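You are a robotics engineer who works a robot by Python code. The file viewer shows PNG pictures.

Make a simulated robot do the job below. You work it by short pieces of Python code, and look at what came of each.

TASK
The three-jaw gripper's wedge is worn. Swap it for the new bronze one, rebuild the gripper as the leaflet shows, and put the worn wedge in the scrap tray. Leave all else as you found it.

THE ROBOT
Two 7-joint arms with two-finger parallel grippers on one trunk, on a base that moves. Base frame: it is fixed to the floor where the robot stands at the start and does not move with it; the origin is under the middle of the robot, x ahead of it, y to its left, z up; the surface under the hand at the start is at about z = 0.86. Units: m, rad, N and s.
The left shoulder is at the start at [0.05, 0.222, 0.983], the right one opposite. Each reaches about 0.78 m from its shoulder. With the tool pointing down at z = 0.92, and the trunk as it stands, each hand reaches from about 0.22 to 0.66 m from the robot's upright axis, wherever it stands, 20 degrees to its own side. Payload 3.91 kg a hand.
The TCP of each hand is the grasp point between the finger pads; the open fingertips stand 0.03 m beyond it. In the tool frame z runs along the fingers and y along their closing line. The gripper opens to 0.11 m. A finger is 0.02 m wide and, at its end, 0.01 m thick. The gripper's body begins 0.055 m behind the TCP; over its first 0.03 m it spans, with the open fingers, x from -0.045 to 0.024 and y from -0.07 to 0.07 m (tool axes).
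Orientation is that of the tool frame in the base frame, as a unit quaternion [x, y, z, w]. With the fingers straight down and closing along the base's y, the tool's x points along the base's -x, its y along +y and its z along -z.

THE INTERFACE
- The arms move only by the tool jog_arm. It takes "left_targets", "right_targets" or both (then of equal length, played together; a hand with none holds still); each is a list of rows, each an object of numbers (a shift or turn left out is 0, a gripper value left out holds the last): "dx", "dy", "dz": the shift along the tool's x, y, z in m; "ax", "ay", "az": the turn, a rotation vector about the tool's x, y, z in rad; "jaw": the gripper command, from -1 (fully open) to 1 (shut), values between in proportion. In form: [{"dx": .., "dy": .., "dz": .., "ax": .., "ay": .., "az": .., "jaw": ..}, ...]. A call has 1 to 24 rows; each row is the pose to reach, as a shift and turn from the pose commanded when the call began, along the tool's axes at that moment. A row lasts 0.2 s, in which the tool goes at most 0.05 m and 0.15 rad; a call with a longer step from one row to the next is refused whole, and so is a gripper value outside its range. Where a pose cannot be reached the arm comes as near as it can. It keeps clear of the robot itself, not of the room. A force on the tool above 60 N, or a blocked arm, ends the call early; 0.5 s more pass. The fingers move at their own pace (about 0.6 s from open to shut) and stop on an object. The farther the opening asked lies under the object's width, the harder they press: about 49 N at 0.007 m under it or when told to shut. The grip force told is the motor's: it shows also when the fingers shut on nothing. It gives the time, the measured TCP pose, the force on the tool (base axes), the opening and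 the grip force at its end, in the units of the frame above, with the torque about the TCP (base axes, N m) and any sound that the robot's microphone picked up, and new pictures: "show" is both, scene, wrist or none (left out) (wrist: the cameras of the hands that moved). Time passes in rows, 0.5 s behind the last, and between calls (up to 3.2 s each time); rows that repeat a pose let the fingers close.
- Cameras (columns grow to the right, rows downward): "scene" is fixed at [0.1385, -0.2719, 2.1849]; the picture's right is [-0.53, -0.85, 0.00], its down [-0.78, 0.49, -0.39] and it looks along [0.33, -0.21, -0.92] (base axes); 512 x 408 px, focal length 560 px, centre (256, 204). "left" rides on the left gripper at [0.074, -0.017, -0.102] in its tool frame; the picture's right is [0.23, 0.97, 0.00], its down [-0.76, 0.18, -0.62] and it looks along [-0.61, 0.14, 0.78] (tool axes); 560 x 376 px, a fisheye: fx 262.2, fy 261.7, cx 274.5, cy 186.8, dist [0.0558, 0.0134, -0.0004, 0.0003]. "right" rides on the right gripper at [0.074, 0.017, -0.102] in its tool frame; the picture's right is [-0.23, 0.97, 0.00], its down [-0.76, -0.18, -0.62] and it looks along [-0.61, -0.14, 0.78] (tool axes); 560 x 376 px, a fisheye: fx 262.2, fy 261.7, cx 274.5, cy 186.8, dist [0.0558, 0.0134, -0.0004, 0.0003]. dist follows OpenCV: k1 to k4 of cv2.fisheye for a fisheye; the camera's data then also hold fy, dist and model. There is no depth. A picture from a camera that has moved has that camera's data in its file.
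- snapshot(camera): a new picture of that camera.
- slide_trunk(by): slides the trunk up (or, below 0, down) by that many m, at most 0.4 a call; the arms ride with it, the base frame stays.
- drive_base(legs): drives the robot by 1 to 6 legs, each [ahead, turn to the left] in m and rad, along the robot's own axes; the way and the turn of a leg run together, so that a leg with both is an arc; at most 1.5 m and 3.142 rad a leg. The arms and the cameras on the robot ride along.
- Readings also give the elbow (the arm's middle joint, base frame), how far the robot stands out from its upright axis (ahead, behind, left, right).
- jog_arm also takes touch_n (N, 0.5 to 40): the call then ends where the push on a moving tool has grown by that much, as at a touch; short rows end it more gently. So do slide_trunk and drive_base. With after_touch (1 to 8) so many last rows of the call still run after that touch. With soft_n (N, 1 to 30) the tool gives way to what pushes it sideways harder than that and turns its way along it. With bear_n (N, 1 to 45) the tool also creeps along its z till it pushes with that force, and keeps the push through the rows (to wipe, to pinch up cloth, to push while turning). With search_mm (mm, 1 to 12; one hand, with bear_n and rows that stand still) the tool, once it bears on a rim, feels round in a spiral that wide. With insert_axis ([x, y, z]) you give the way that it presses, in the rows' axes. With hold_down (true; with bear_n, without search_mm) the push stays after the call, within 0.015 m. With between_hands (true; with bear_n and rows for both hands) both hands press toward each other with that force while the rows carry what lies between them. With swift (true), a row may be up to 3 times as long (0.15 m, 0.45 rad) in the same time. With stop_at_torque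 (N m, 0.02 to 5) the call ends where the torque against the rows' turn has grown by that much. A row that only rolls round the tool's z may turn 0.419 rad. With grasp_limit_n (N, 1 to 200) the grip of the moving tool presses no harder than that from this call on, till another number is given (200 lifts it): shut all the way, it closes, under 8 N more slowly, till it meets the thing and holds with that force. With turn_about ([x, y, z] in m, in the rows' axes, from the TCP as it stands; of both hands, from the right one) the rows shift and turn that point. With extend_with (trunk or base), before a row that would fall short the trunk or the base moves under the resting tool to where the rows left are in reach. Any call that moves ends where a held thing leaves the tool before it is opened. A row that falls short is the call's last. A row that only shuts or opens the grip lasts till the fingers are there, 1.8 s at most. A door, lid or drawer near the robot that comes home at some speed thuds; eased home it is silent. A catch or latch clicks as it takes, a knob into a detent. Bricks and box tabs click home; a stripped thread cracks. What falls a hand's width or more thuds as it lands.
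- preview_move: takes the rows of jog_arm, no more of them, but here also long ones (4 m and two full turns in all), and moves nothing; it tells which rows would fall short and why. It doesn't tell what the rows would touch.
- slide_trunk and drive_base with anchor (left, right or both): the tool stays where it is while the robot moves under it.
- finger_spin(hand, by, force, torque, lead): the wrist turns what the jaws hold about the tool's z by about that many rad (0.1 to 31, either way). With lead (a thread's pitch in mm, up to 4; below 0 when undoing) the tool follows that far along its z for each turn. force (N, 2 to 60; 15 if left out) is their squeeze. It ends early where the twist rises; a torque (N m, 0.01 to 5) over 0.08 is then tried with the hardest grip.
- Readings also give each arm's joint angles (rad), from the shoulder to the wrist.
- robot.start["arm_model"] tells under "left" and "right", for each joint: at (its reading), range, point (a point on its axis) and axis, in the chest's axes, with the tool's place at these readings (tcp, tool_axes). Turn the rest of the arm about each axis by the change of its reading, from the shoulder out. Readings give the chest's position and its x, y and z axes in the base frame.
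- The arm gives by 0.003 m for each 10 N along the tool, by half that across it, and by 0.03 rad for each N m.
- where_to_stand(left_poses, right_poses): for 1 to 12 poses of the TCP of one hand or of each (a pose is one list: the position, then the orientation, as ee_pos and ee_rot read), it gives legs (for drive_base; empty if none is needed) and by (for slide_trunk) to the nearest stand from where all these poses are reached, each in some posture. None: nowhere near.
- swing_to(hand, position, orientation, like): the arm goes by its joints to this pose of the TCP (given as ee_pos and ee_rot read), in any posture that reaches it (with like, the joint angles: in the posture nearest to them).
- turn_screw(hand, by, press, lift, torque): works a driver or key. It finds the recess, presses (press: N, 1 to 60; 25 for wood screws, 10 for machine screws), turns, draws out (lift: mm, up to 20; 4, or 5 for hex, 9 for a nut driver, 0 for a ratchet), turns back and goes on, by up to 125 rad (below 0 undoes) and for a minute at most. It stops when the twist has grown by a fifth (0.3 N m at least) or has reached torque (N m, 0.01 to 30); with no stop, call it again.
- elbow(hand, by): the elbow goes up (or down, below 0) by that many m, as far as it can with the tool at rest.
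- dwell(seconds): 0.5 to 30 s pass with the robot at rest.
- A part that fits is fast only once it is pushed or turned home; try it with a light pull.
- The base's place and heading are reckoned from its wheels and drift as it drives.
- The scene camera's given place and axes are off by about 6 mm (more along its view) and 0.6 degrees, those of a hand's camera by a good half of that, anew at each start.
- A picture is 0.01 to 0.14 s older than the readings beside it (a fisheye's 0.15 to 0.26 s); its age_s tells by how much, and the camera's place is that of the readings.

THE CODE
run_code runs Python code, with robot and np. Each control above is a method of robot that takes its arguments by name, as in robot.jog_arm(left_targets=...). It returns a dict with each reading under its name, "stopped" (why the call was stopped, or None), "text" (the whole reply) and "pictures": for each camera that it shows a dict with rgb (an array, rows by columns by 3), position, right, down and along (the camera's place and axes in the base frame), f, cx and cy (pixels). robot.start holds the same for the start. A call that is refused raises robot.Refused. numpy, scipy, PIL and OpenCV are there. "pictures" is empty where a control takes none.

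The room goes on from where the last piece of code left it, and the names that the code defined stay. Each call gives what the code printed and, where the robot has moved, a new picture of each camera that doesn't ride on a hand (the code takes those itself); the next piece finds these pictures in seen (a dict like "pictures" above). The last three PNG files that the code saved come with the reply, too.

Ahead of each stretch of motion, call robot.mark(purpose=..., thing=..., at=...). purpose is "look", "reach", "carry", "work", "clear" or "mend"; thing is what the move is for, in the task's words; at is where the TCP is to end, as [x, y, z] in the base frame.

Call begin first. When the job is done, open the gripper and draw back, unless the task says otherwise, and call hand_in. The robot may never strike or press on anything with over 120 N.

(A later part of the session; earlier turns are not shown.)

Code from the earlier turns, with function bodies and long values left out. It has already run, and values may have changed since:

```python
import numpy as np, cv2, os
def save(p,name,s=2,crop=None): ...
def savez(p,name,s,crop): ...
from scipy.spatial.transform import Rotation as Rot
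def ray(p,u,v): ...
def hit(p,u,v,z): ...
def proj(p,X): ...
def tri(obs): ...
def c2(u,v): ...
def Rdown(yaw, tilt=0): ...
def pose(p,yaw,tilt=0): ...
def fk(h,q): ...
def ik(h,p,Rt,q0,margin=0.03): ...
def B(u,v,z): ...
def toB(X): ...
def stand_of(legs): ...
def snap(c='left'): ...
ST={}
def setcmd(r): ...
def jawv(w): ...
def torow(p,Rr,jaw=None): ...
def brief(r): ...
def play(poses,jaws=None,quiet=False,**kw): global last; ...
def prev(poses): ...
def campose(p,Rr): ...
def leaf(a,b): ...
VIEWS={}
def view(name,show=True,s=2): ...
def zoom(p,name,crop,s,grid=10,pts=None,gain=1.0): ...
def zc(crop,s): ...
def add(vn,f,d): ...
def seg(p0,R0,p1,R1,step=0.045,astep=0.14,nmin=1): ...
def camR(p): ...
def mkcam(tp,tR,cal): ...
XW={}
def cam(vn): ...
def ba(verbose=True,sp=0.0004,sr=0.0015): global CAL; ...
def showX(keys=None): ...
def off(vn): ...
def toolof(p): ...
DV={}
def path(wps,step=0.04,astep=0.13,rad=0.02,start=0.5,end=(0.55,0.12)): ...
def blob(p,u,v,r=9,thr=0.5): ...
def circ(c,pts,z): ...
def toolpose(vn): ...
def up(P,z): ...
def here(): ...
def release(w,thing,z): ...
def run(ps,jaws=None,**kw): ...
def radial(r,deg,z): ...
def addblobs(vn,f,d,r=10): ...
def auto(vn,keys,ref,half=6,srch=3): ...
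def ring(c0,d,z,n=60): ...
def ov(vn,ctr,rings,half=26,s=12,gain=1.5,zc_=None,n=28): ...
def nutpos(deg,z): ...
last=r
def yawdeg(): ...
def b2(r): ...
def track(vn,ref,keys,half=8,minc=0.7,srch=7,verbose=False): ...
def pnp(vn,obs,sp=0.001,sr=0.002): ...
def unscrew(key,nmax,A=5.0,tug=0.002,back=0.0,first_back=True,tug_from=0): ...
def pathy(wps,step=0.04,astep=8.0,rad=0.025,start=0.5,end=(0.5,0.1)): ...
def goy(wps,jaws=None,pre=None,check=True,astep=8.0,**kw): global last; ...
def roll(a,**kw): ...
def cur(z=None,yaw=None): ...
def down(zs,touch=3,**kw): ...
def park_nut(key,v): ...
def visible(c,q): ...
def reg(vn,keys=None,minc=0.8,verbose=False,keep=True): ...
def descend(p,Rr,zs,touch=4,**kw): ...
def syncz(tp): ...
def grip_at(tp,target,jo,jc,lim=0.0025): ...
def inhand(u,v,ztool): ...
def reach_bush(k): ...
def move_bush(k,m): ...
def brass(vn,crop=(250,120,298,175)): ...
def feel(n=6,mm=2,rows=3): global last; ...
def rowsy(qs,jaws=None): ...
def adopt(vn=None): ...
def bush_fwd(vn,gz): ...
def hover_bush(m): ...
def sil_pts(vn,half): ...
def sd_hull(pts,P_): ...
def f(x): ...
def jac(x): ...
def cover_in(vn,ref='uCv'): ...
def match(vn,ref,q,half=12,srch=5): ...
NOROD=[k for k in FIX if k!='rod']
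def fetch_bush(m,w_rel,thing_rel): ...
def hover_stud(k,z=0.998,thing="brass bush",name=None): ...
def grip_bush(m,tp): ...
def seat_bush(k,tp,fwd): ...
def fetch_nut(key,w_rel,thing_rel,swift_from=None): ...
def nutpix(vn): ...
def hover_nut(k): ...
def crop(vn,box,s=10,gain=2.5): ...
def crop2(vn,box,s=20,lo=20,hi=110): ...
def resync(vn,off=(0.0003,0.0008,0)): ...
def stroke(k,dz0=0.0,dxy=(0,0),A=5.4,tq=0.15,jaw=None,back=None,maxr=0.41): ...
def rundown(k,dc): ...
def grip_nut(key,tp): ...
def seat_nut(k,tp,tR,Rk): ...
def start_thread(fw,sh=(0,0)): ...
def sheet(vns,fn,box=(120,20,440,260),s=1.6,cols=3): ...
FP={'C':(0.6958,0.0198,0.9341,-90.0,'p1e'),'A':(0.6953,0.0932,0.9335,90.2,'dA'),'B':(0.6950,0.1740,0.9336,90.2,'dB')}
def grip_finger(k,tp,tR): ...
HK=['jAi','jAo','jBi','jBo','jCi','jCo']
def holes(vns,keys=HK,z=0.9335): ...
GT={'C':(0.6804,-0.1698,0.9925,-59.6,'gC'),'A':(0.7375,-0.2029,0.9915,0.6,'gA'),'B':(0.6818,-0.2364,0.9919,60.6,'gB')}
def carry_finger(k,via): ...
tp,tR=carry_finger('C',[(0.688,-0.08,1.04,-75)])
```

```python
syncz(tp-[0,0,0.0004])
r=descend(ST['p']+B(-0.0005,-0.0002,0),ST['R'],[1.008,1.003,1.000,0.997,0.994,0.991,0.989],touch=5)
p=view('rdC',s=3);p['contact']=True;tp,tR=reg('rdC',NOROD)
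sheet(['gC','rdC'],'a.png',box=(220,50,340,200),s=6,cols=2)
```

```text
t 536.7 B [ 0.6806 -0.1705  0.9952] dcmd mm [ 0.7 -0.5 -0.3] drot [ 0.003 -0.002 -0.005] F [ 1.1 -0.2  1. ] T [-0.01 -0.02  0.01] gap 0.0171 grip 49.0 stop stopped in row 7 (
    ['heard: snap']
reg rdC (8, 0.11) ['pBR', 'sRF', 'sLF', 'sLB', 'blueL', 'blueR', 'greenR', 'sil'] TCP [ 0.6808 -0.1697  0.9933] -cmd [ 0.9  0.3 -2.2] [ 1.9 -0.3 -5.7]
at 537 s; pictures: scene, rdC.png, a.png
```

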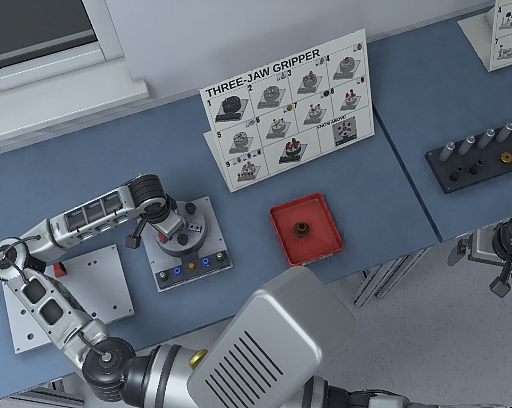

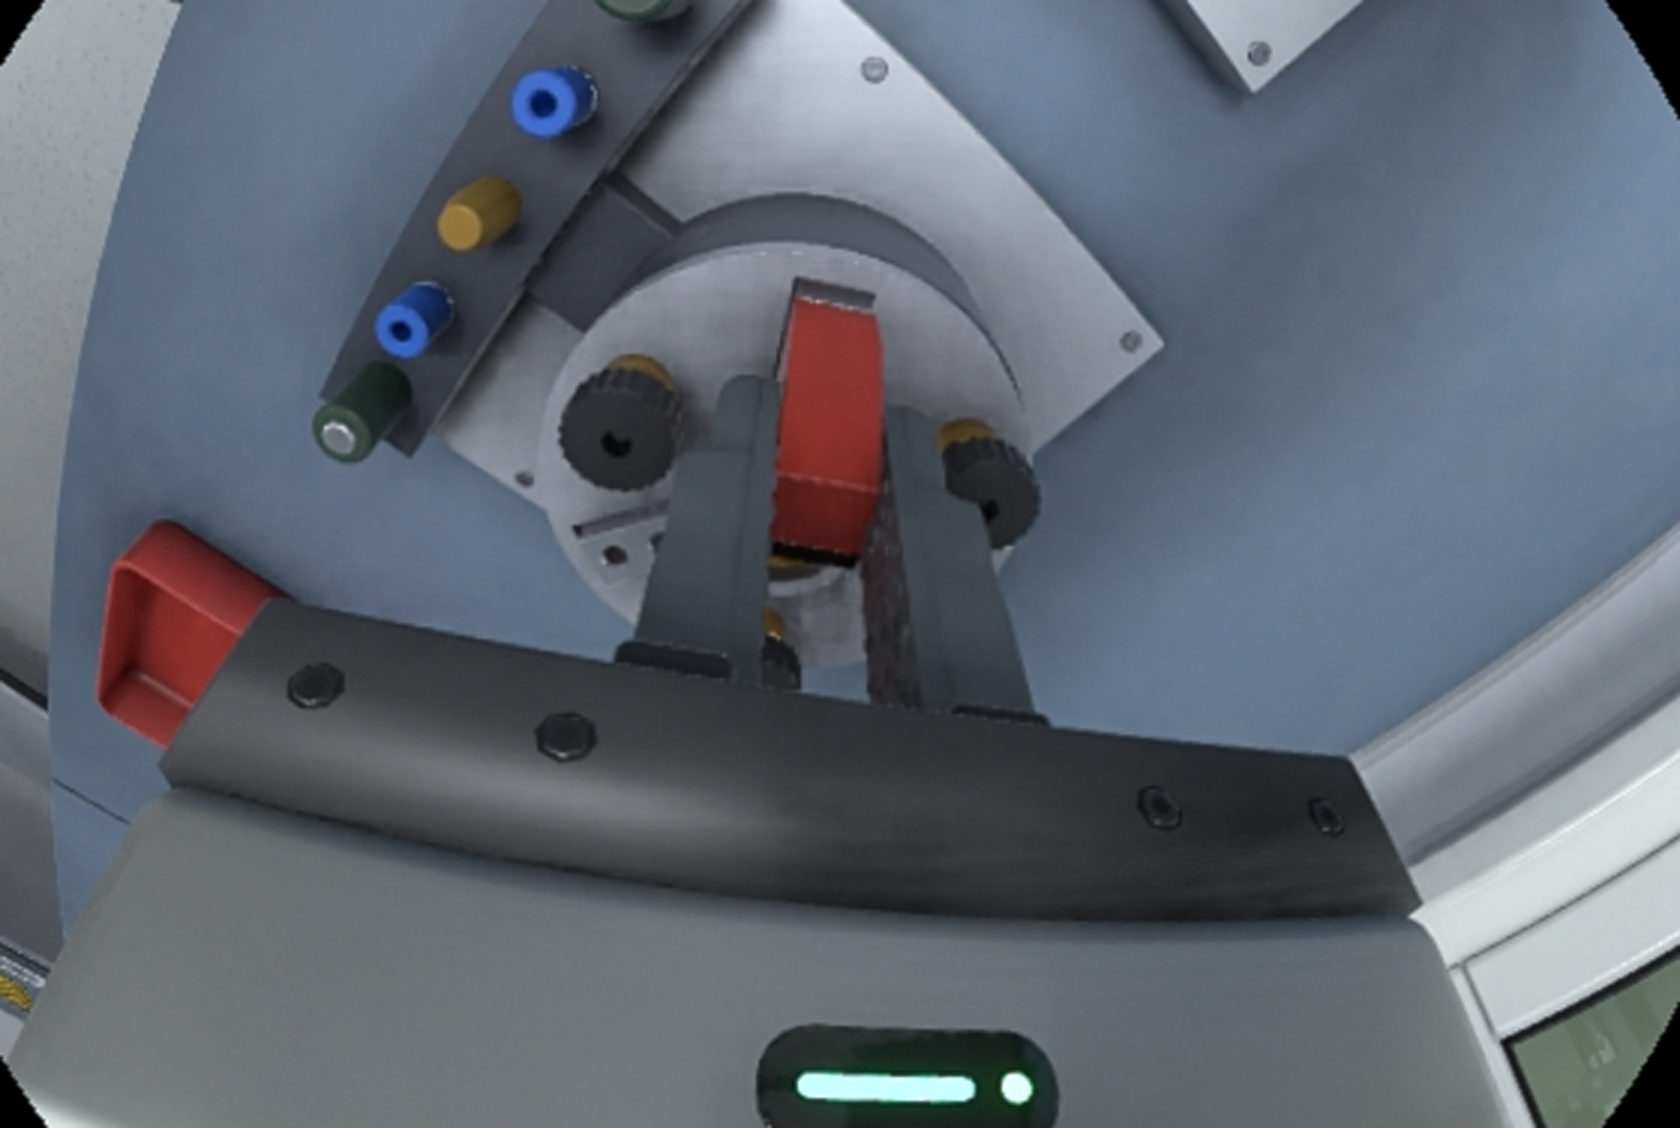

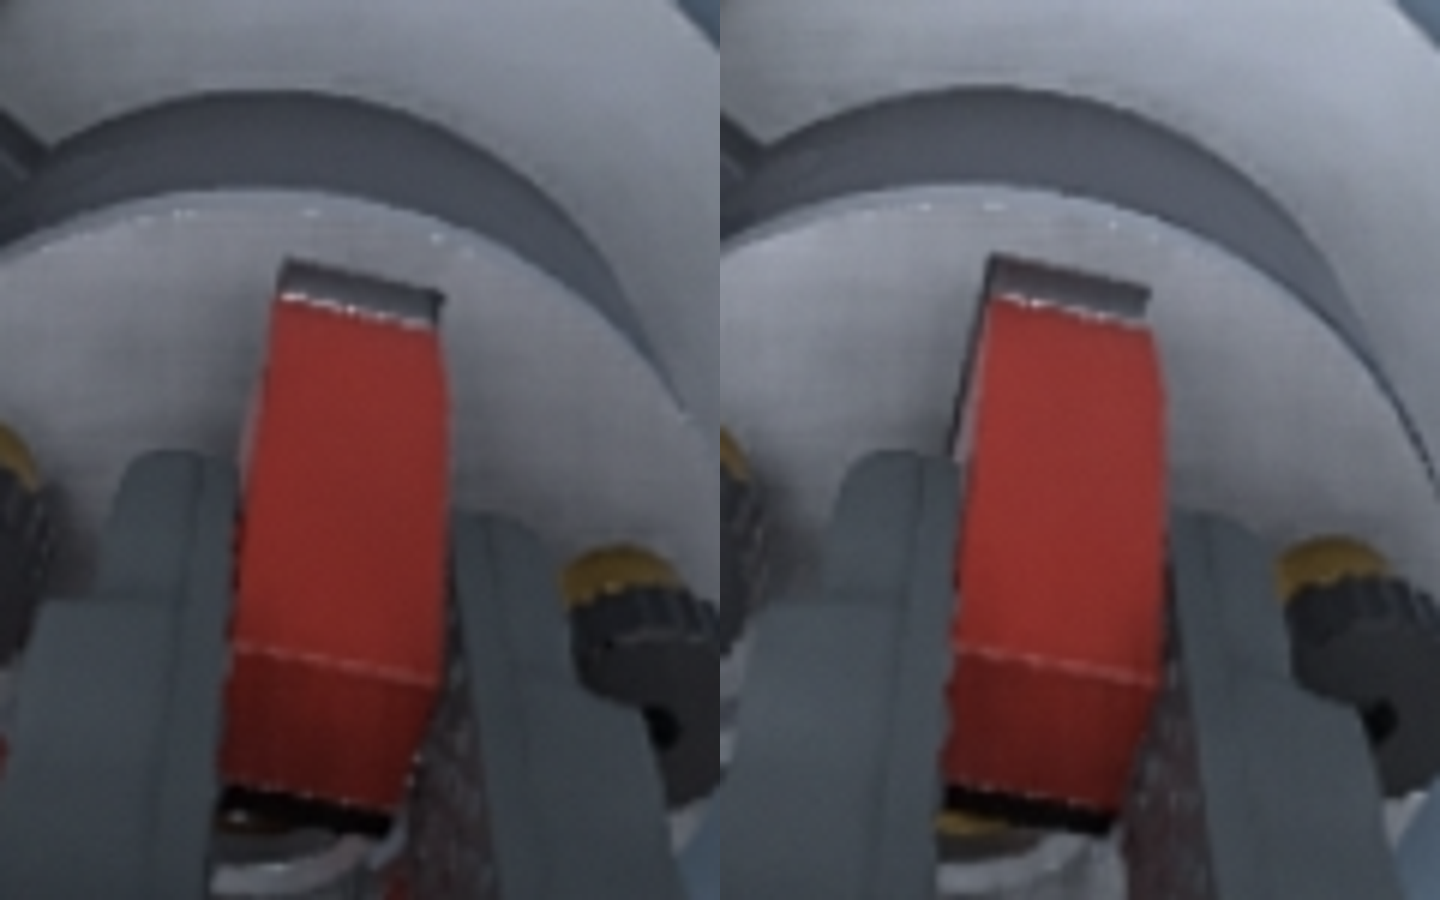

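```python
def press_try():
    robot.mark(purpose="work",thing="red finger",at=ST['p'].tolist())
    p0,R0=here()
    r=play([(p0-[0,0,0.002],R0),(p0-[0,0,0.004],R0)],quiet=True);F1=b2(r)
    r=play([(p0-[0,0,0.001],R0),(p0+[0,0,0.002],R0)],quiet=True);F2=b2(r)
    return F1,F2
F1,F2=press_try()
p=view('rtC',False);p['contact']=True;tp,tR=reg('rtC',NOROD)
sheet(['rdC','rtC'],'a.png',box=(220,50,340,200),s=6,cols=2)
```

```text
t 537.3 z 0.9952 d [ 0.7 -0.5  3.7] F [-1.1  1.3  6.9] Tz 0.04 gap 0.0171 48.8 q [ 1.32  1.06 -1.21  2.07  1.53 -1.76  0.48] []
t 537.9 z 0.9954 d [ 0.7 -0.4 -2.1] F [-0.   0.6 -6.6] Tz -0.02 gap 0.0171 49.4 q [ 1.32  1.06 -1.2   2.07  1.53 -1.76  0.48] []
reg rtC (8, 0.14) ['pBR', 'sRF', 'sLF', 'sLB', 'blueL', 'blueR', 'greenR', 'sil'] TCP [ 0.6807 -0.1696  0.9932] -cmd [ 0.8  0.4 -4.3] [ 1.7 -1.2 -6.3]
at 538 s; pictures: scene, a.png
```

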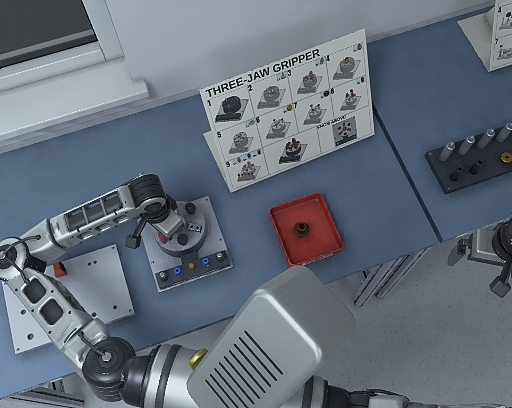

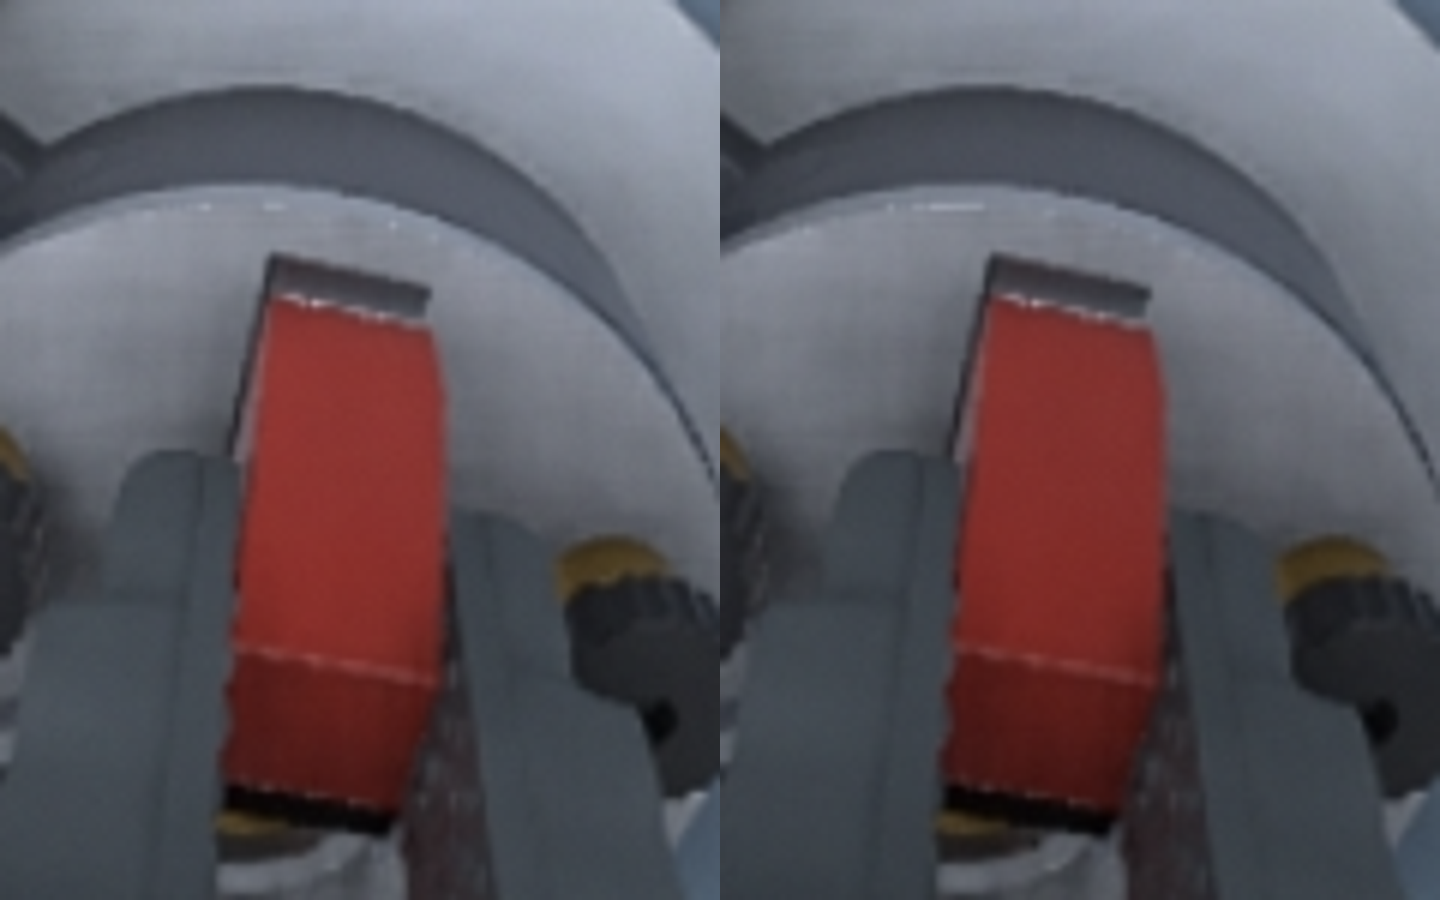

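```python
def fetch_finger(k,vn_prev):
    tp,tR=toolpose(vn_prev);Rm=Rot.from_quat(last['left_ee_rot'])
    e=((tR*ST['R'].inv()).as_rotvec()+(Rm*ST['R'].inv()).as_rotvec())/2
    ST['R']=Rot.from_rotvec(e)*ST['R'];ST['yaw']+=np.degrees(e[2]);ST['p']=np.r_[tp[:2],tp[2]+0.003]
    release(0.04,"red finger",1.035)
    u,v,z,yw,_=FP[k]
    robot.mark(purpose="reach",thing="red finger",at=B(u,v,z).tolist())
    y0=ST['yaw'];q=cur()
    qs=[cur(1.045),((q[0]+u)/2,(q[1]+v)/2,1.04,(y0+yw)/2),(u,v,1.005,yw),(u,v,0.978,yw)]
    goy(qs,astep=13)
    goy([cur(0.948)],step=0.025,start=None)
    p=view('f'+k,s=2);p['contact']=True;return reg('f'+k,NOROD)
tp,tR=fetch_finger('A','rtC')
```

```text
t 542.4 B [0.6946 0.0905 0.9765] dcmd mm [-0.7 -2.7 -1.5] drot [-0.006  0.001  0.001] F [-0.3 -0.5  0.2] T [ 0.01 -0.01  0.02] gap 0.0403 grip 0.0 stop None
    ["left joints allow a turn about the tool's z of: [5.236, -0.698]"]
   q [1.182, 1.934, -1.264, 2.077, 1.667, -1.449, 2.278] rows 15
t 543.1 B [0.6932 0.0922 0.9458] dcmd mm [-2.1 -1.  -2.2] drot [-0.005  0.003 -0.001] F [ 0.1 -0.6 -0.1] T [0.04 0.02 0.02] gap 0.0403 grip 0.0 stop None
    ["left joints allow a turn about the tool's z of: [5.236, -0.698]"]
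   q [1.141, 1.92, -1.335, 2.073, 1.621, -1.349, 2.283] rows 3
reg fA (5, 0.11) ['f1', 'f2', 'f3', 'f4', 'pFR'] TCP [0.6936 0.0915 0.9473] -cmd [-1.7 -1.7 -0.7] [-5.7  3.9  1.9]
at 543 s; pictures: scene, fA.png
```

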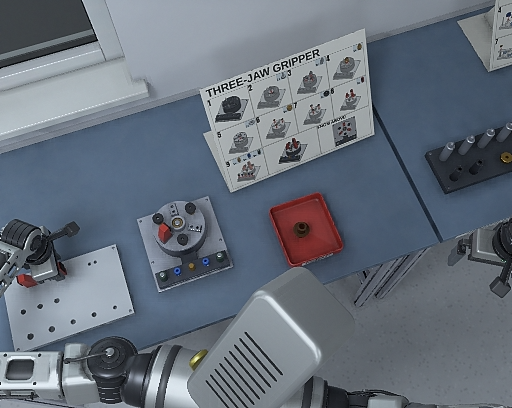

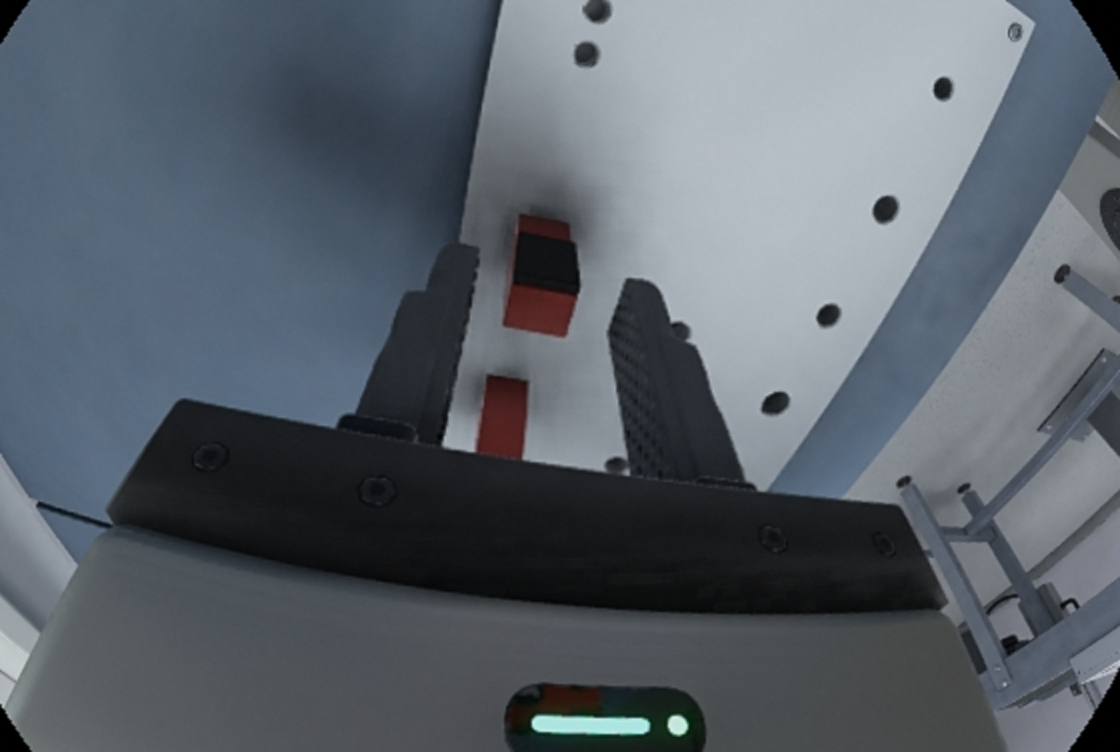

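```python
gp,gR=grip_finger('A',tp,tR)
print(match('rgA','dA',(276,155),half=16),match('rgA','gA',(276,150),half=12))
sheet(['gA','dA','rgA'],'a.png',box=(230,90,330,200),s=5,cols=3)
```

```text
t 543.9 B [0.6949 0.0942 0.9336] dcmd mm [-0.4  1.  -0.3] drot [0. 0. 0.] F [ 0.8 -0.7  0.1] T [-0.01  0.01  0.  ] gap 0.03 grip 0.0 stop None
    ["left joints allow a turn about the tool's z of: [5.236, -0.698]"]
   q [1.122, 1.906, -1.363, 2.065, 1.593, -1.311, 2.288] rows 3
t 544.5 z 0.9336 d [-0.6  1.  -0.3] F [0.1 0.  0.2] Tz -0.02 gap 0.0174 49.1 q [ 1.12  1.91 -1.36  2.06  1.59 -1.31  2.29] []
reg rgA (6, 0.07) ['f1', 'f2', 'f3', 'f4', 'm1', 'pFR'] TCP [0.6953 0.0931 0.9328] -cmd [-0.  -0.1 -1.1] [ 1.1 -2.1  1.6]
(array([0.25, 0.25]), 0.99) (array([0.75, 1.25]), 0.89)
at 545 s; pictures: scene, rgA.png, a.png
```

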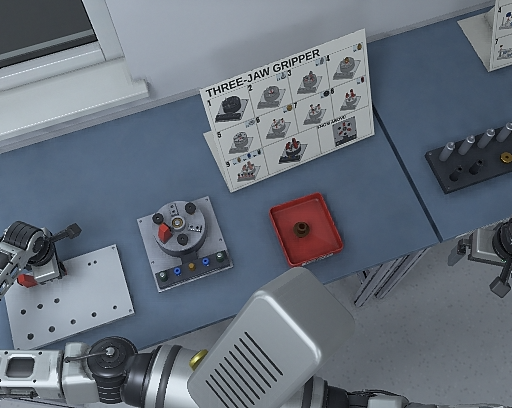

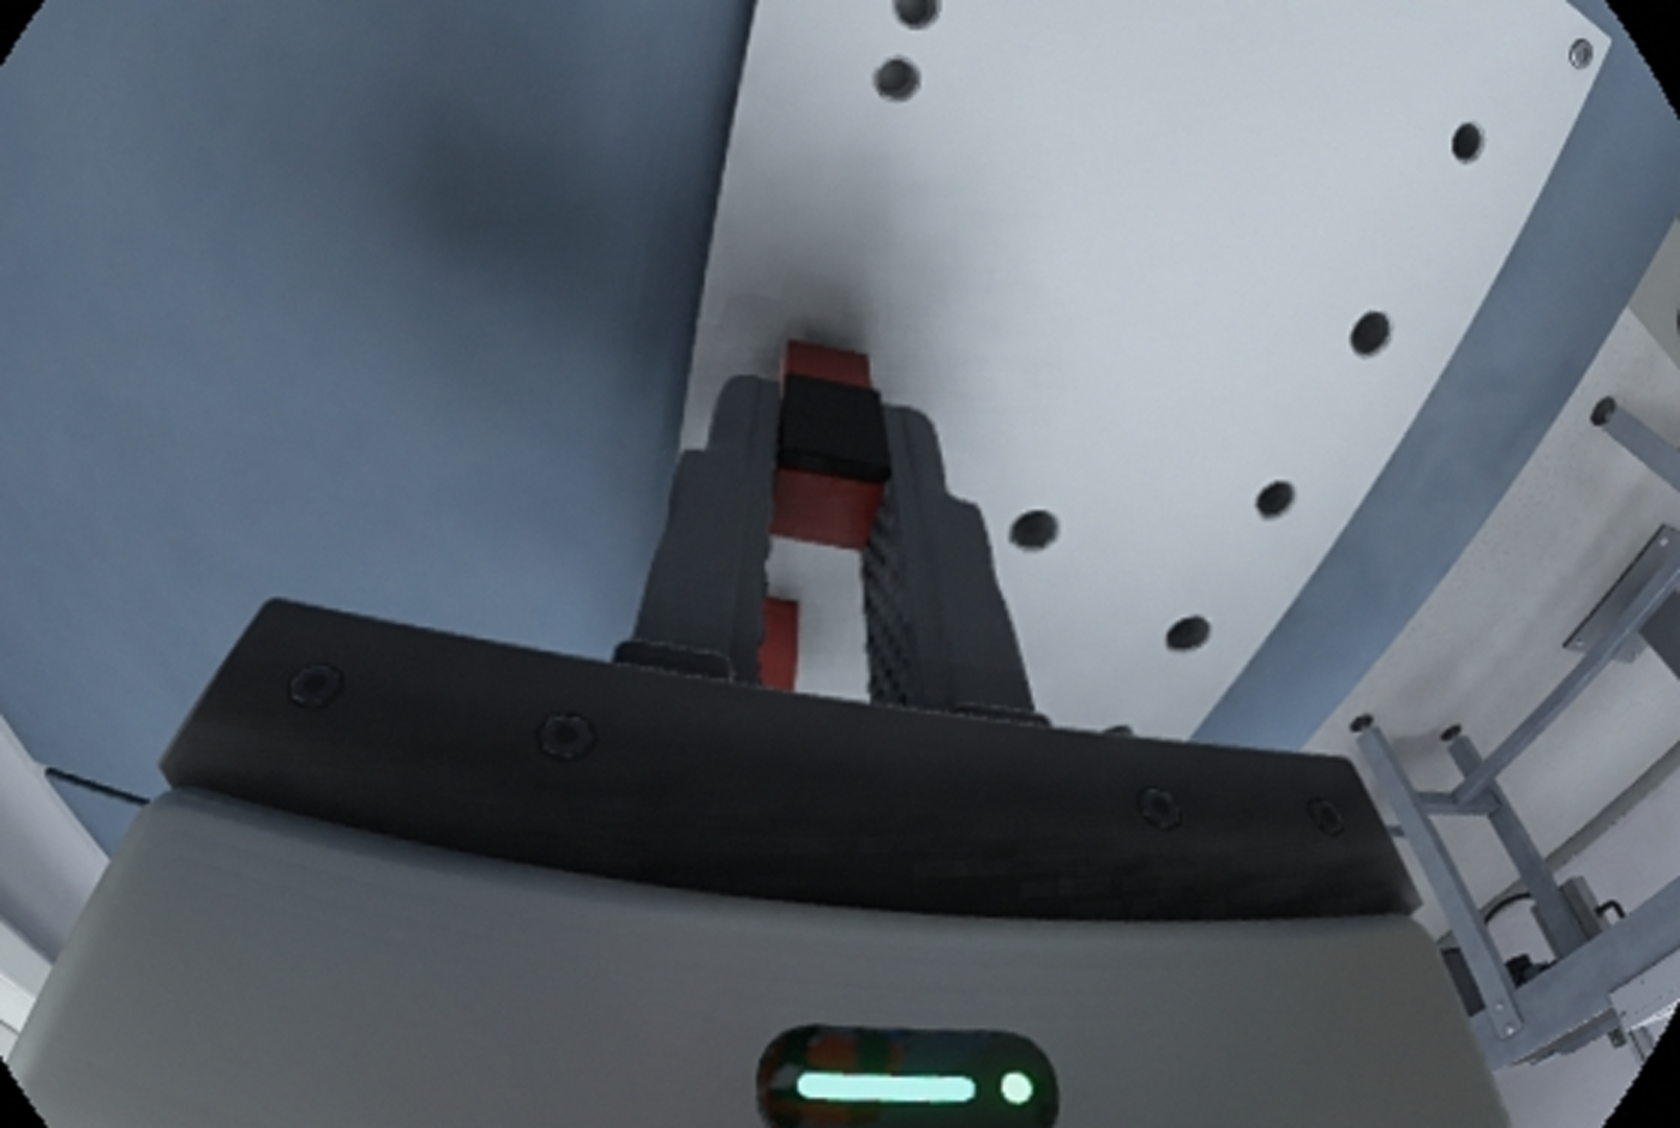

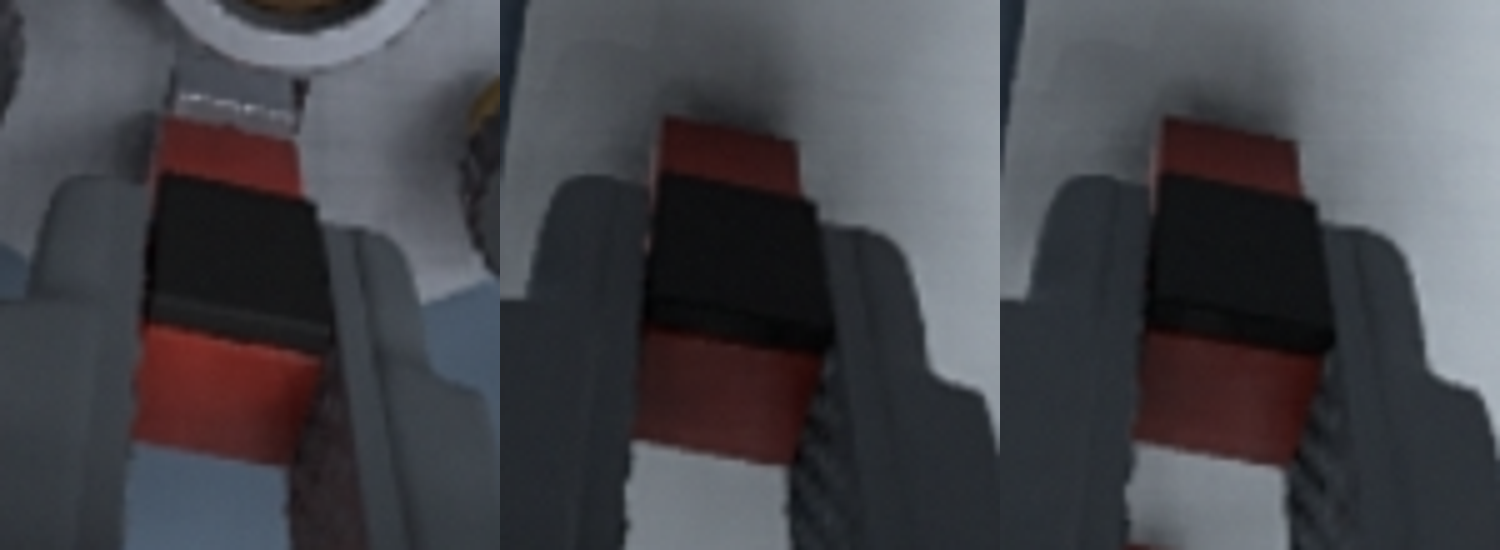

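```python
syncz(gp+[0,0,0.0004])
tp,tR=carry_finger('A',[(0.735,-0.07,1.05,35)])
print('tip',toB(tp+tR.apply([0,0,0.06])),'ref',toB(toolpose('gA')[0]+toolpose('gA')[1].apply([0,0,0.06])))
o=holes(['rhA']);print(o)
c=cam('rhA');print([ (k,proj(c,np.r_[XW[k][:2],0.9335])) for k in ('jAi','jAo')])
sheet(['gA','rhA'],'a.png',box=(220,50,340,200),s=6,cols=2)
```

```text
t 548.2 B [ 0.7387 -0.2033  1.0123] dcmd mm [ 1.2 -0.4 -0.7] drot [ 0.002 -0.002 -0.   ] F [-0.3  0.3 -1.5] T [-0.02 -0.02 -0.01] gap 0.0174 grip 49.4 stop None
    ["left joints allow a turn about the tool's z of: [4.363, -1.571]"]
   q [1.267, 0.866, -1.019, 1.772, 1.431, -1.918, 1.381] rows 16
reg rhA (4, 0.18) ['m1', 'pBR', 'sRB', 'sLF'] TCP [ 0.7386 -0.2025  1.0124] -cmd [ 1.1  0.4 -0.6] [ 3.1 -2.5  9.4]
tip [ 0.7387 -0.2023  0.9524] ref [ 0.7375 -0.203   0.9315]
{'jAi': [], 'jAo': [], 'jBi': [('rhA', np.float64(0.6836), np.float64(-0.2319), np.float64(0.0075))], 'jBo': [('rhA', np.float64(0.6768), np.float64(-0.244), np.float64(0.0075))], 'jCi': [], 'jCo': []}
[('jAi', array([273.3187, 106.0559])), ('jAo', array([269.3947, 123.2965]))]
at 548 s; pictures: scene, rhA.png, a.png
```

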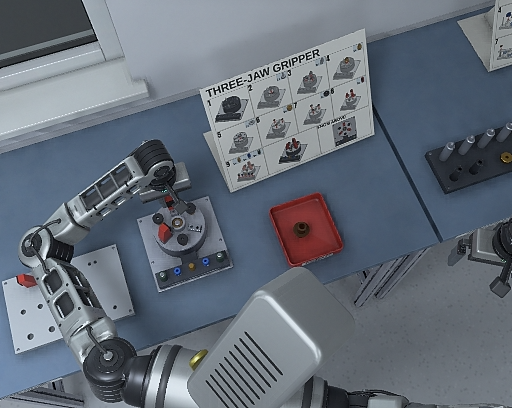

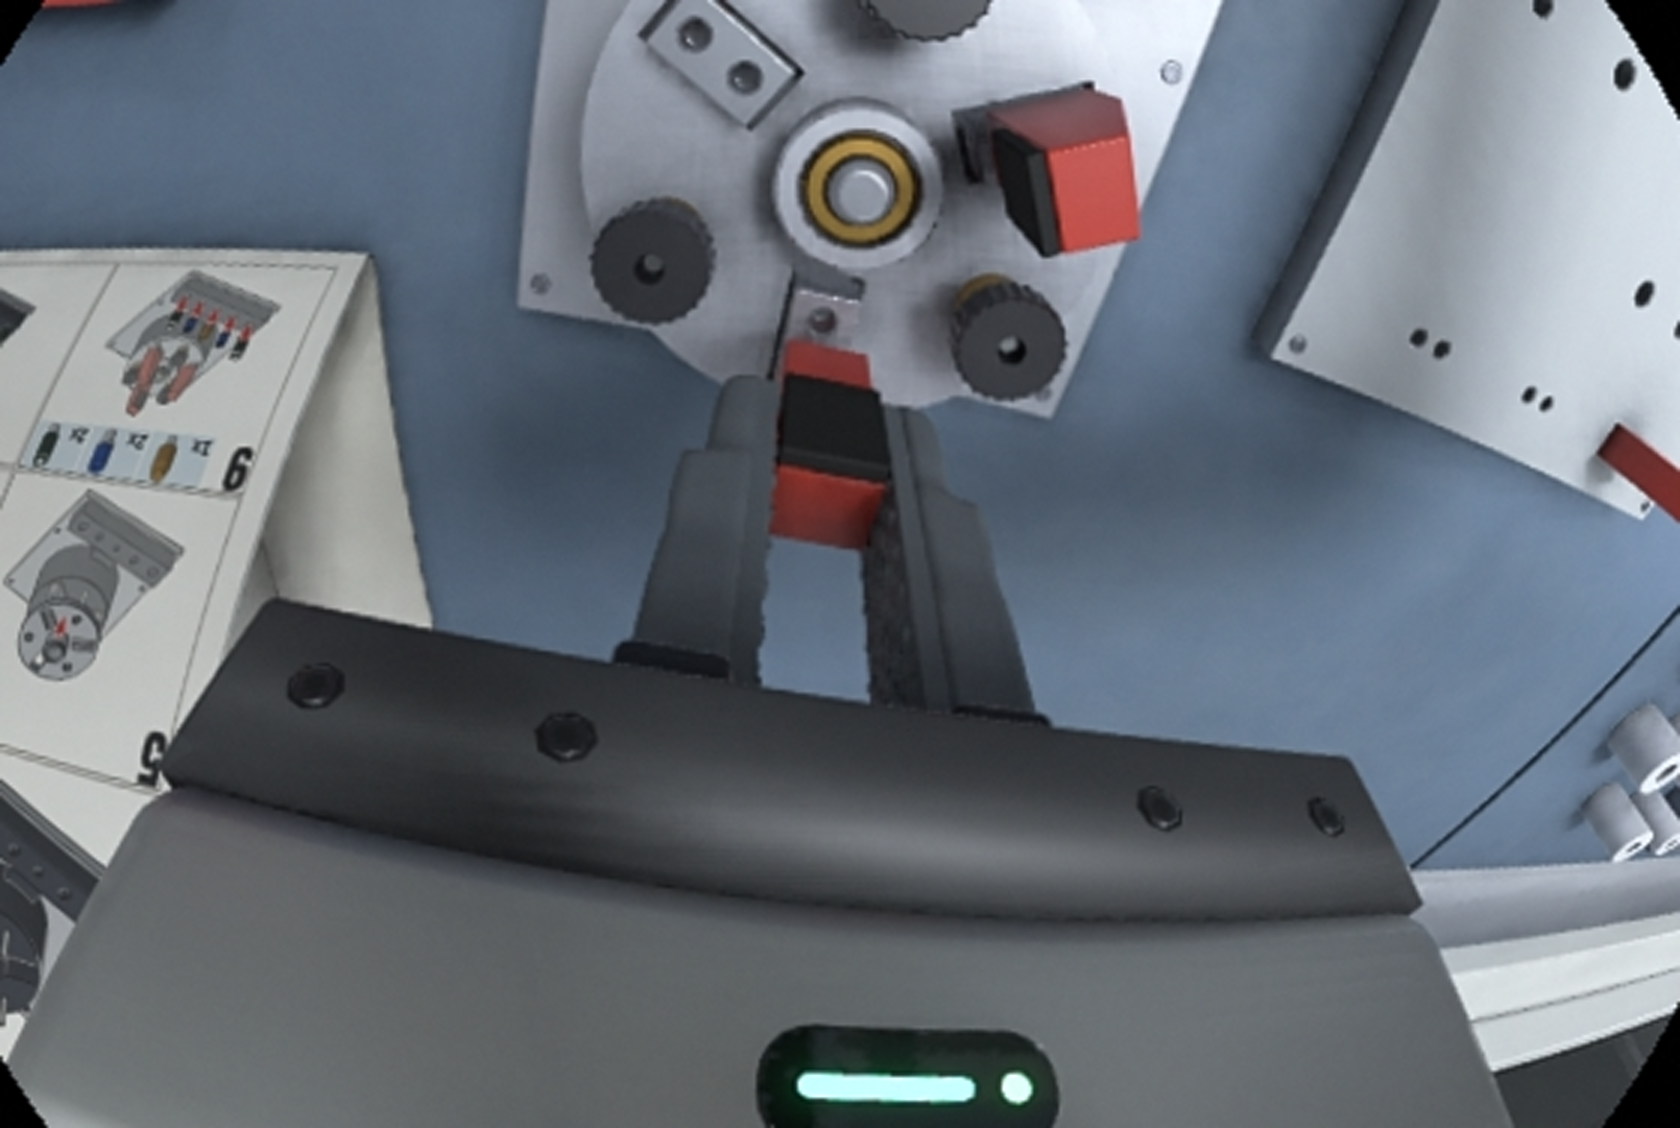

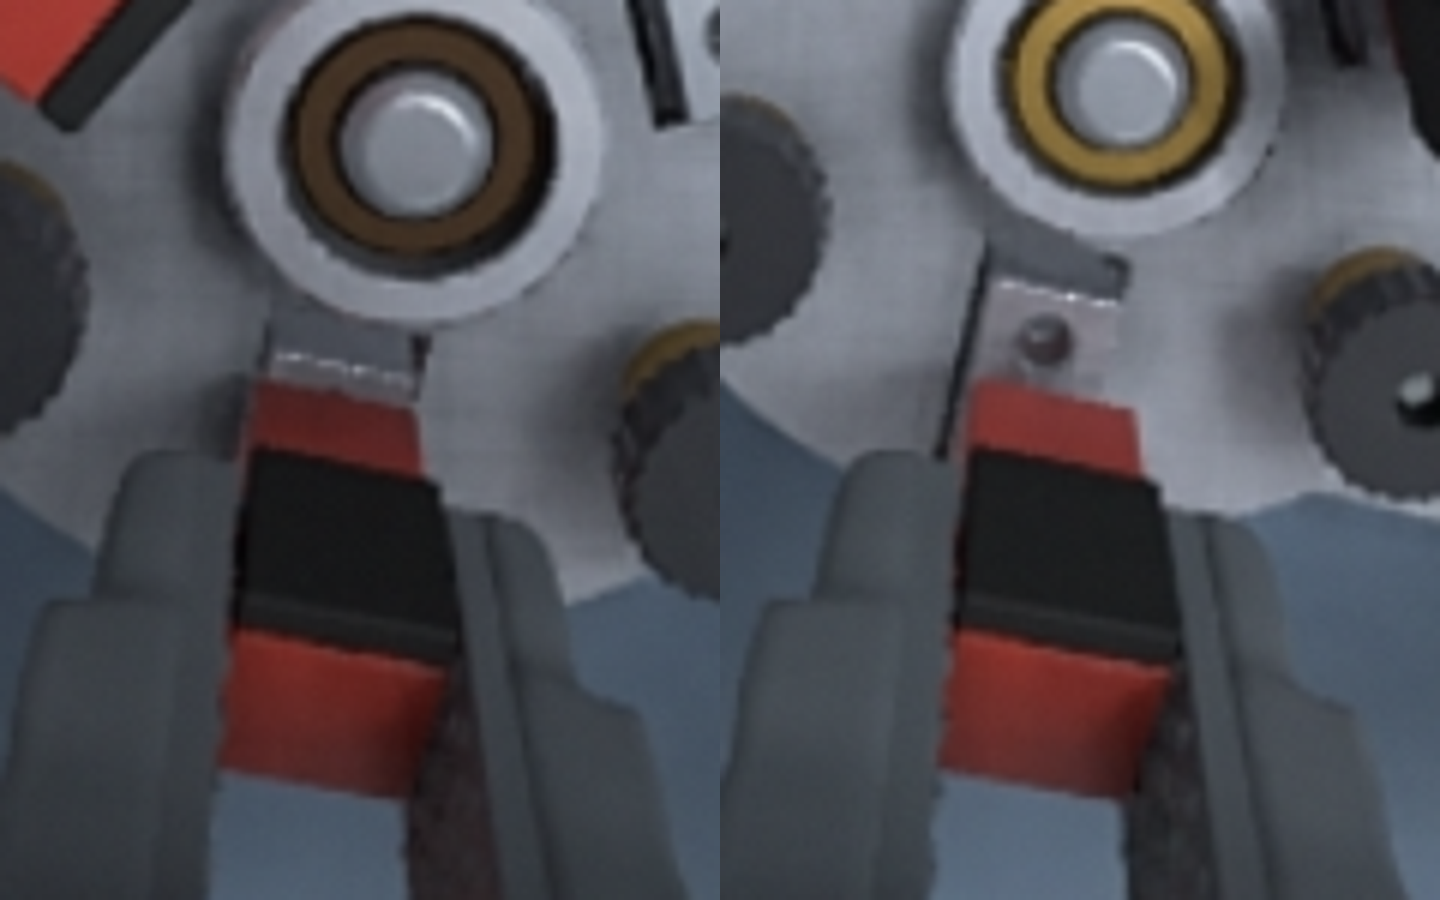

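```python
def seat_finger(k,tp,d):
    syncz(tp-[0,0,0.0004]);z=GT[k][2]
    r=descend(ST['p']+B(d[0],d[1],0),ST['R'],[z+x for x in (0.0155,0.0105,0.0075,0.0045,0.0015,-0.0015,-0.0035)],touch=5)
    snap='snap' in r['text']
    p=view('rd'+k,s=3);p['contact']=True;tp,tR=reg('rd'+k,NOROD)
    sheet([GT[k][4],'rd'+k],'a.png',box=(220,50,340,200),s=6,cols=2)
    return snap,tp,tR
snap_,tp,tR=seat_finger('A',tp,(-0.0011,-0.0004))
if snap_:
    F1,F2=press_try()
    p=view('rtA',False);p['contact']=True;tp,tR=reg('rtA',NOROD)
```

```text
t 550.4 B [ 0.7392 -0.2021  0.9925] dcmd mm [ 2.8  1.2 -0.3] drot [-0.    -0.002  0.002] F [ 0.9  0.4 -0.5] T [-0.01  0.01  0.01] gap 0.0174 grip 49.7 stop stopped in row 7 (
    ['heard: snap']
reg rdA (3, 0.13) ['pBR', 'sRB', 'sLF'] TCP [ 0.738  -0.2025  0.991 ] -cmd [ 1.6  0.8 -1.8] [ 1.1 -1.5  1.9]
t 550.9 z 0.9925 d [2.8 1.2 3.7] F [-0.6  0.2  8.8] Tz 0.02 gap 0.0174 49.4 q [ 1.3   0.9  -1.15  1.78  1.45 -1.8   1.38] []
t 551.7 z 0.9928 d [ 2.8  1.1 -2. ] F [ 0.5 -0.5 -4.1] Tz -0.02 gap 0.0174 49.5 q [ 1.3   0.9  -1.15  1.78  1.45 -1.81  1.39] []
reg rtA (3, 0.08) ['pBR', 'sRB', 'sLF'] TCP [ 0.7383 -0.2024  0.991 ] -cmd [ 1.9  0.9 -3.8] [ 2.7 -0.2  2.7]
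at 552 s; pictures: scene, rdA.png, a.png
```

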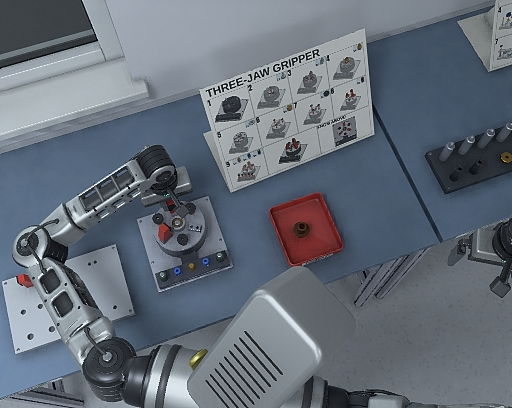

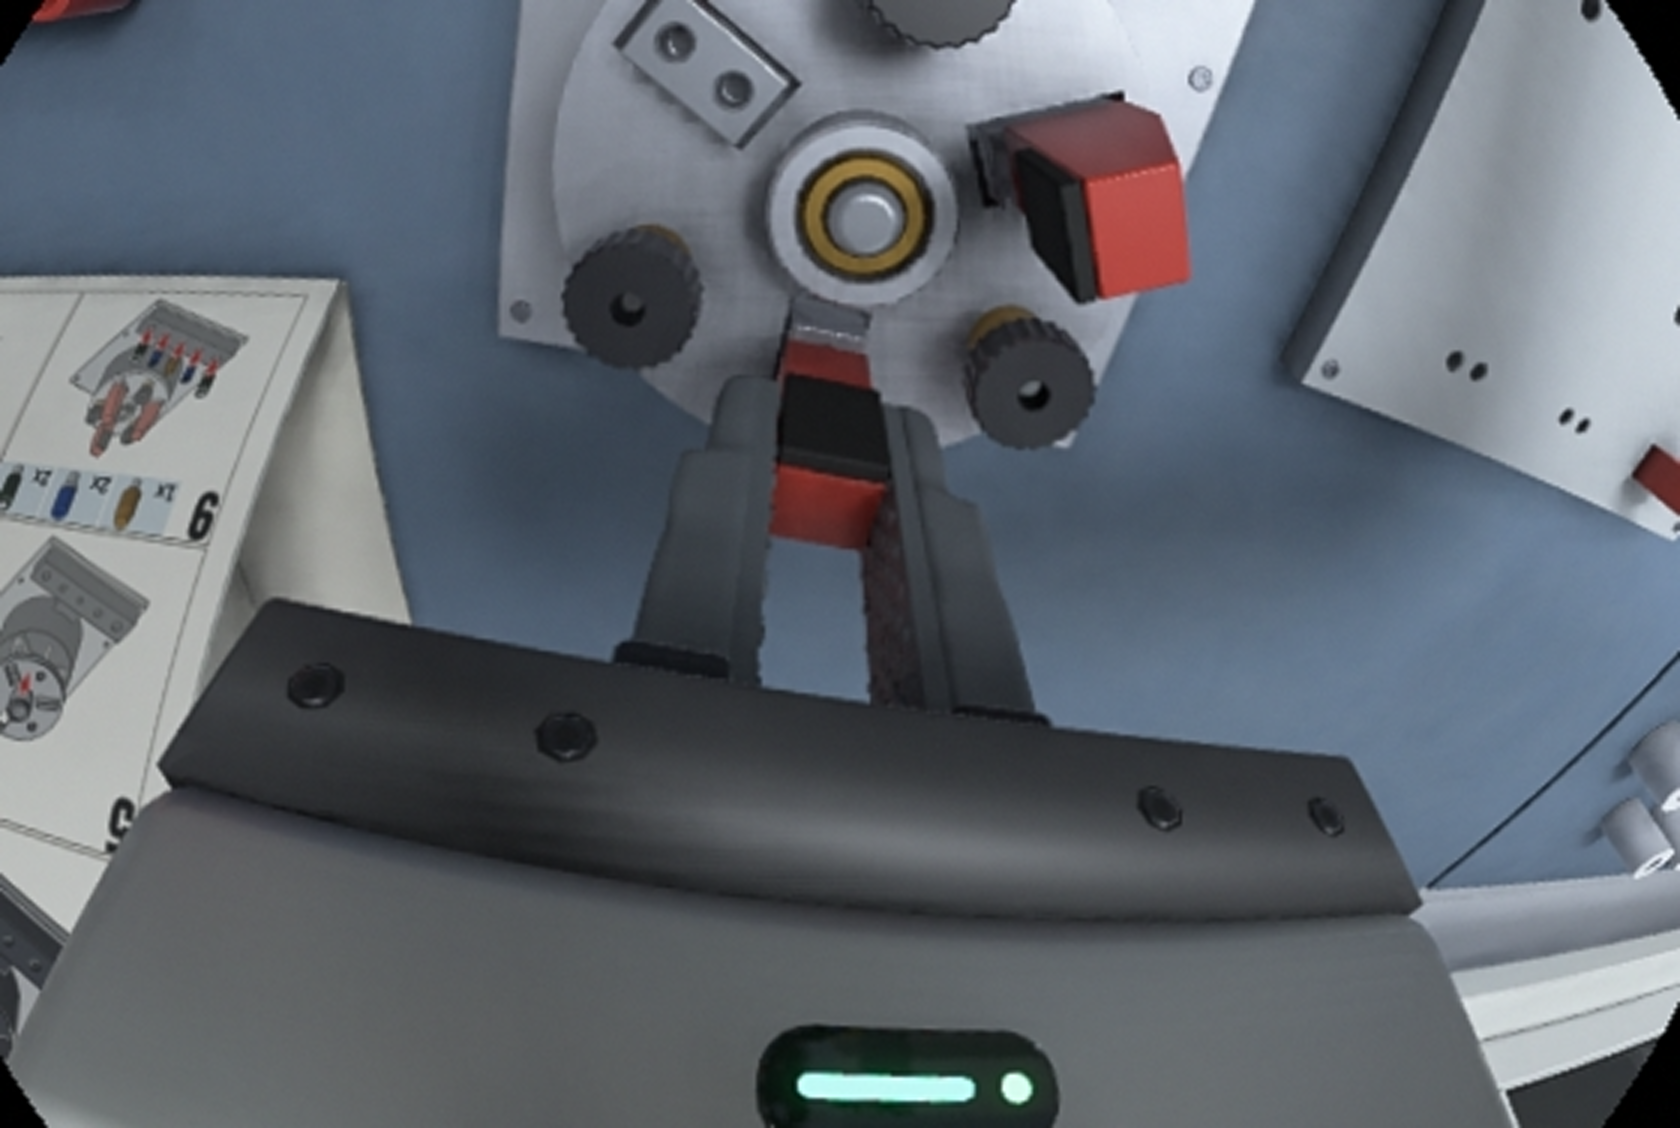

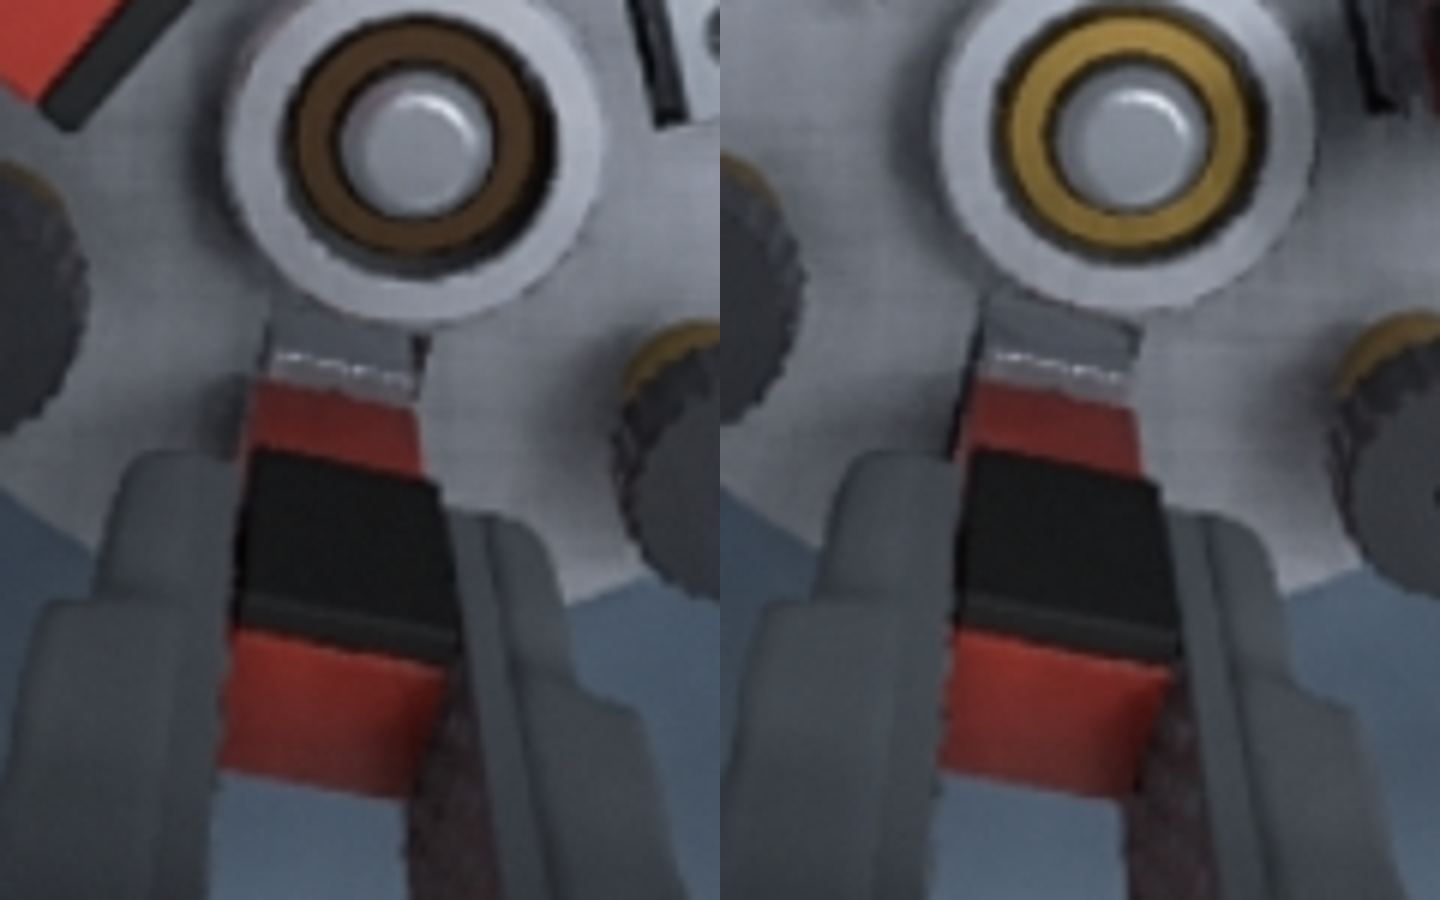

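```python
tp,tR=fetch_finger('B','rtA')
```

```text
t 555.5 B [0.6942 0.1742 0.9784] dcmd mm [-0.8  0.2  0.4] drot [-0.002 -0.001  0.009] F [-0.4  0.  -0.3] T [-0.04 -0.01  0.  ] gap 0.0404 grip 0.0 stop None
    ["left joints allow a turn about the tool's z of: [4.887, -0.873]"]
   q [1.307, 2.059, -1.4, 1.925, 1.665, -1.468, 1.995] rows 14
t 556.5 B [0.6941 0.173  0.9471] dcmd mm [-0.9 -1.  -0.9] drot [-0.003 -0.003  0.006] F [ 0.1 -0.1 -1.2] T [0.   0.   0.02] gap 0.0404 grip 0.1 stop None
    ["left joints allow a turn about the tool's z of: [4.887, -0.873]"]
   q [1.285, 2.046, -1.485, 1.923, 1.635, -1.363, 1.998] rows 3
reg fB (5, 0.15) ['f3', 'f4', 'f5', 'm1', 'm2'] TCP [0.6941 0.173  0.9471] -cmd [-0.9 -1.  -0.9] [-3.  -2.9  7.5]
at 556 s; pictures: scene, fB.png
```

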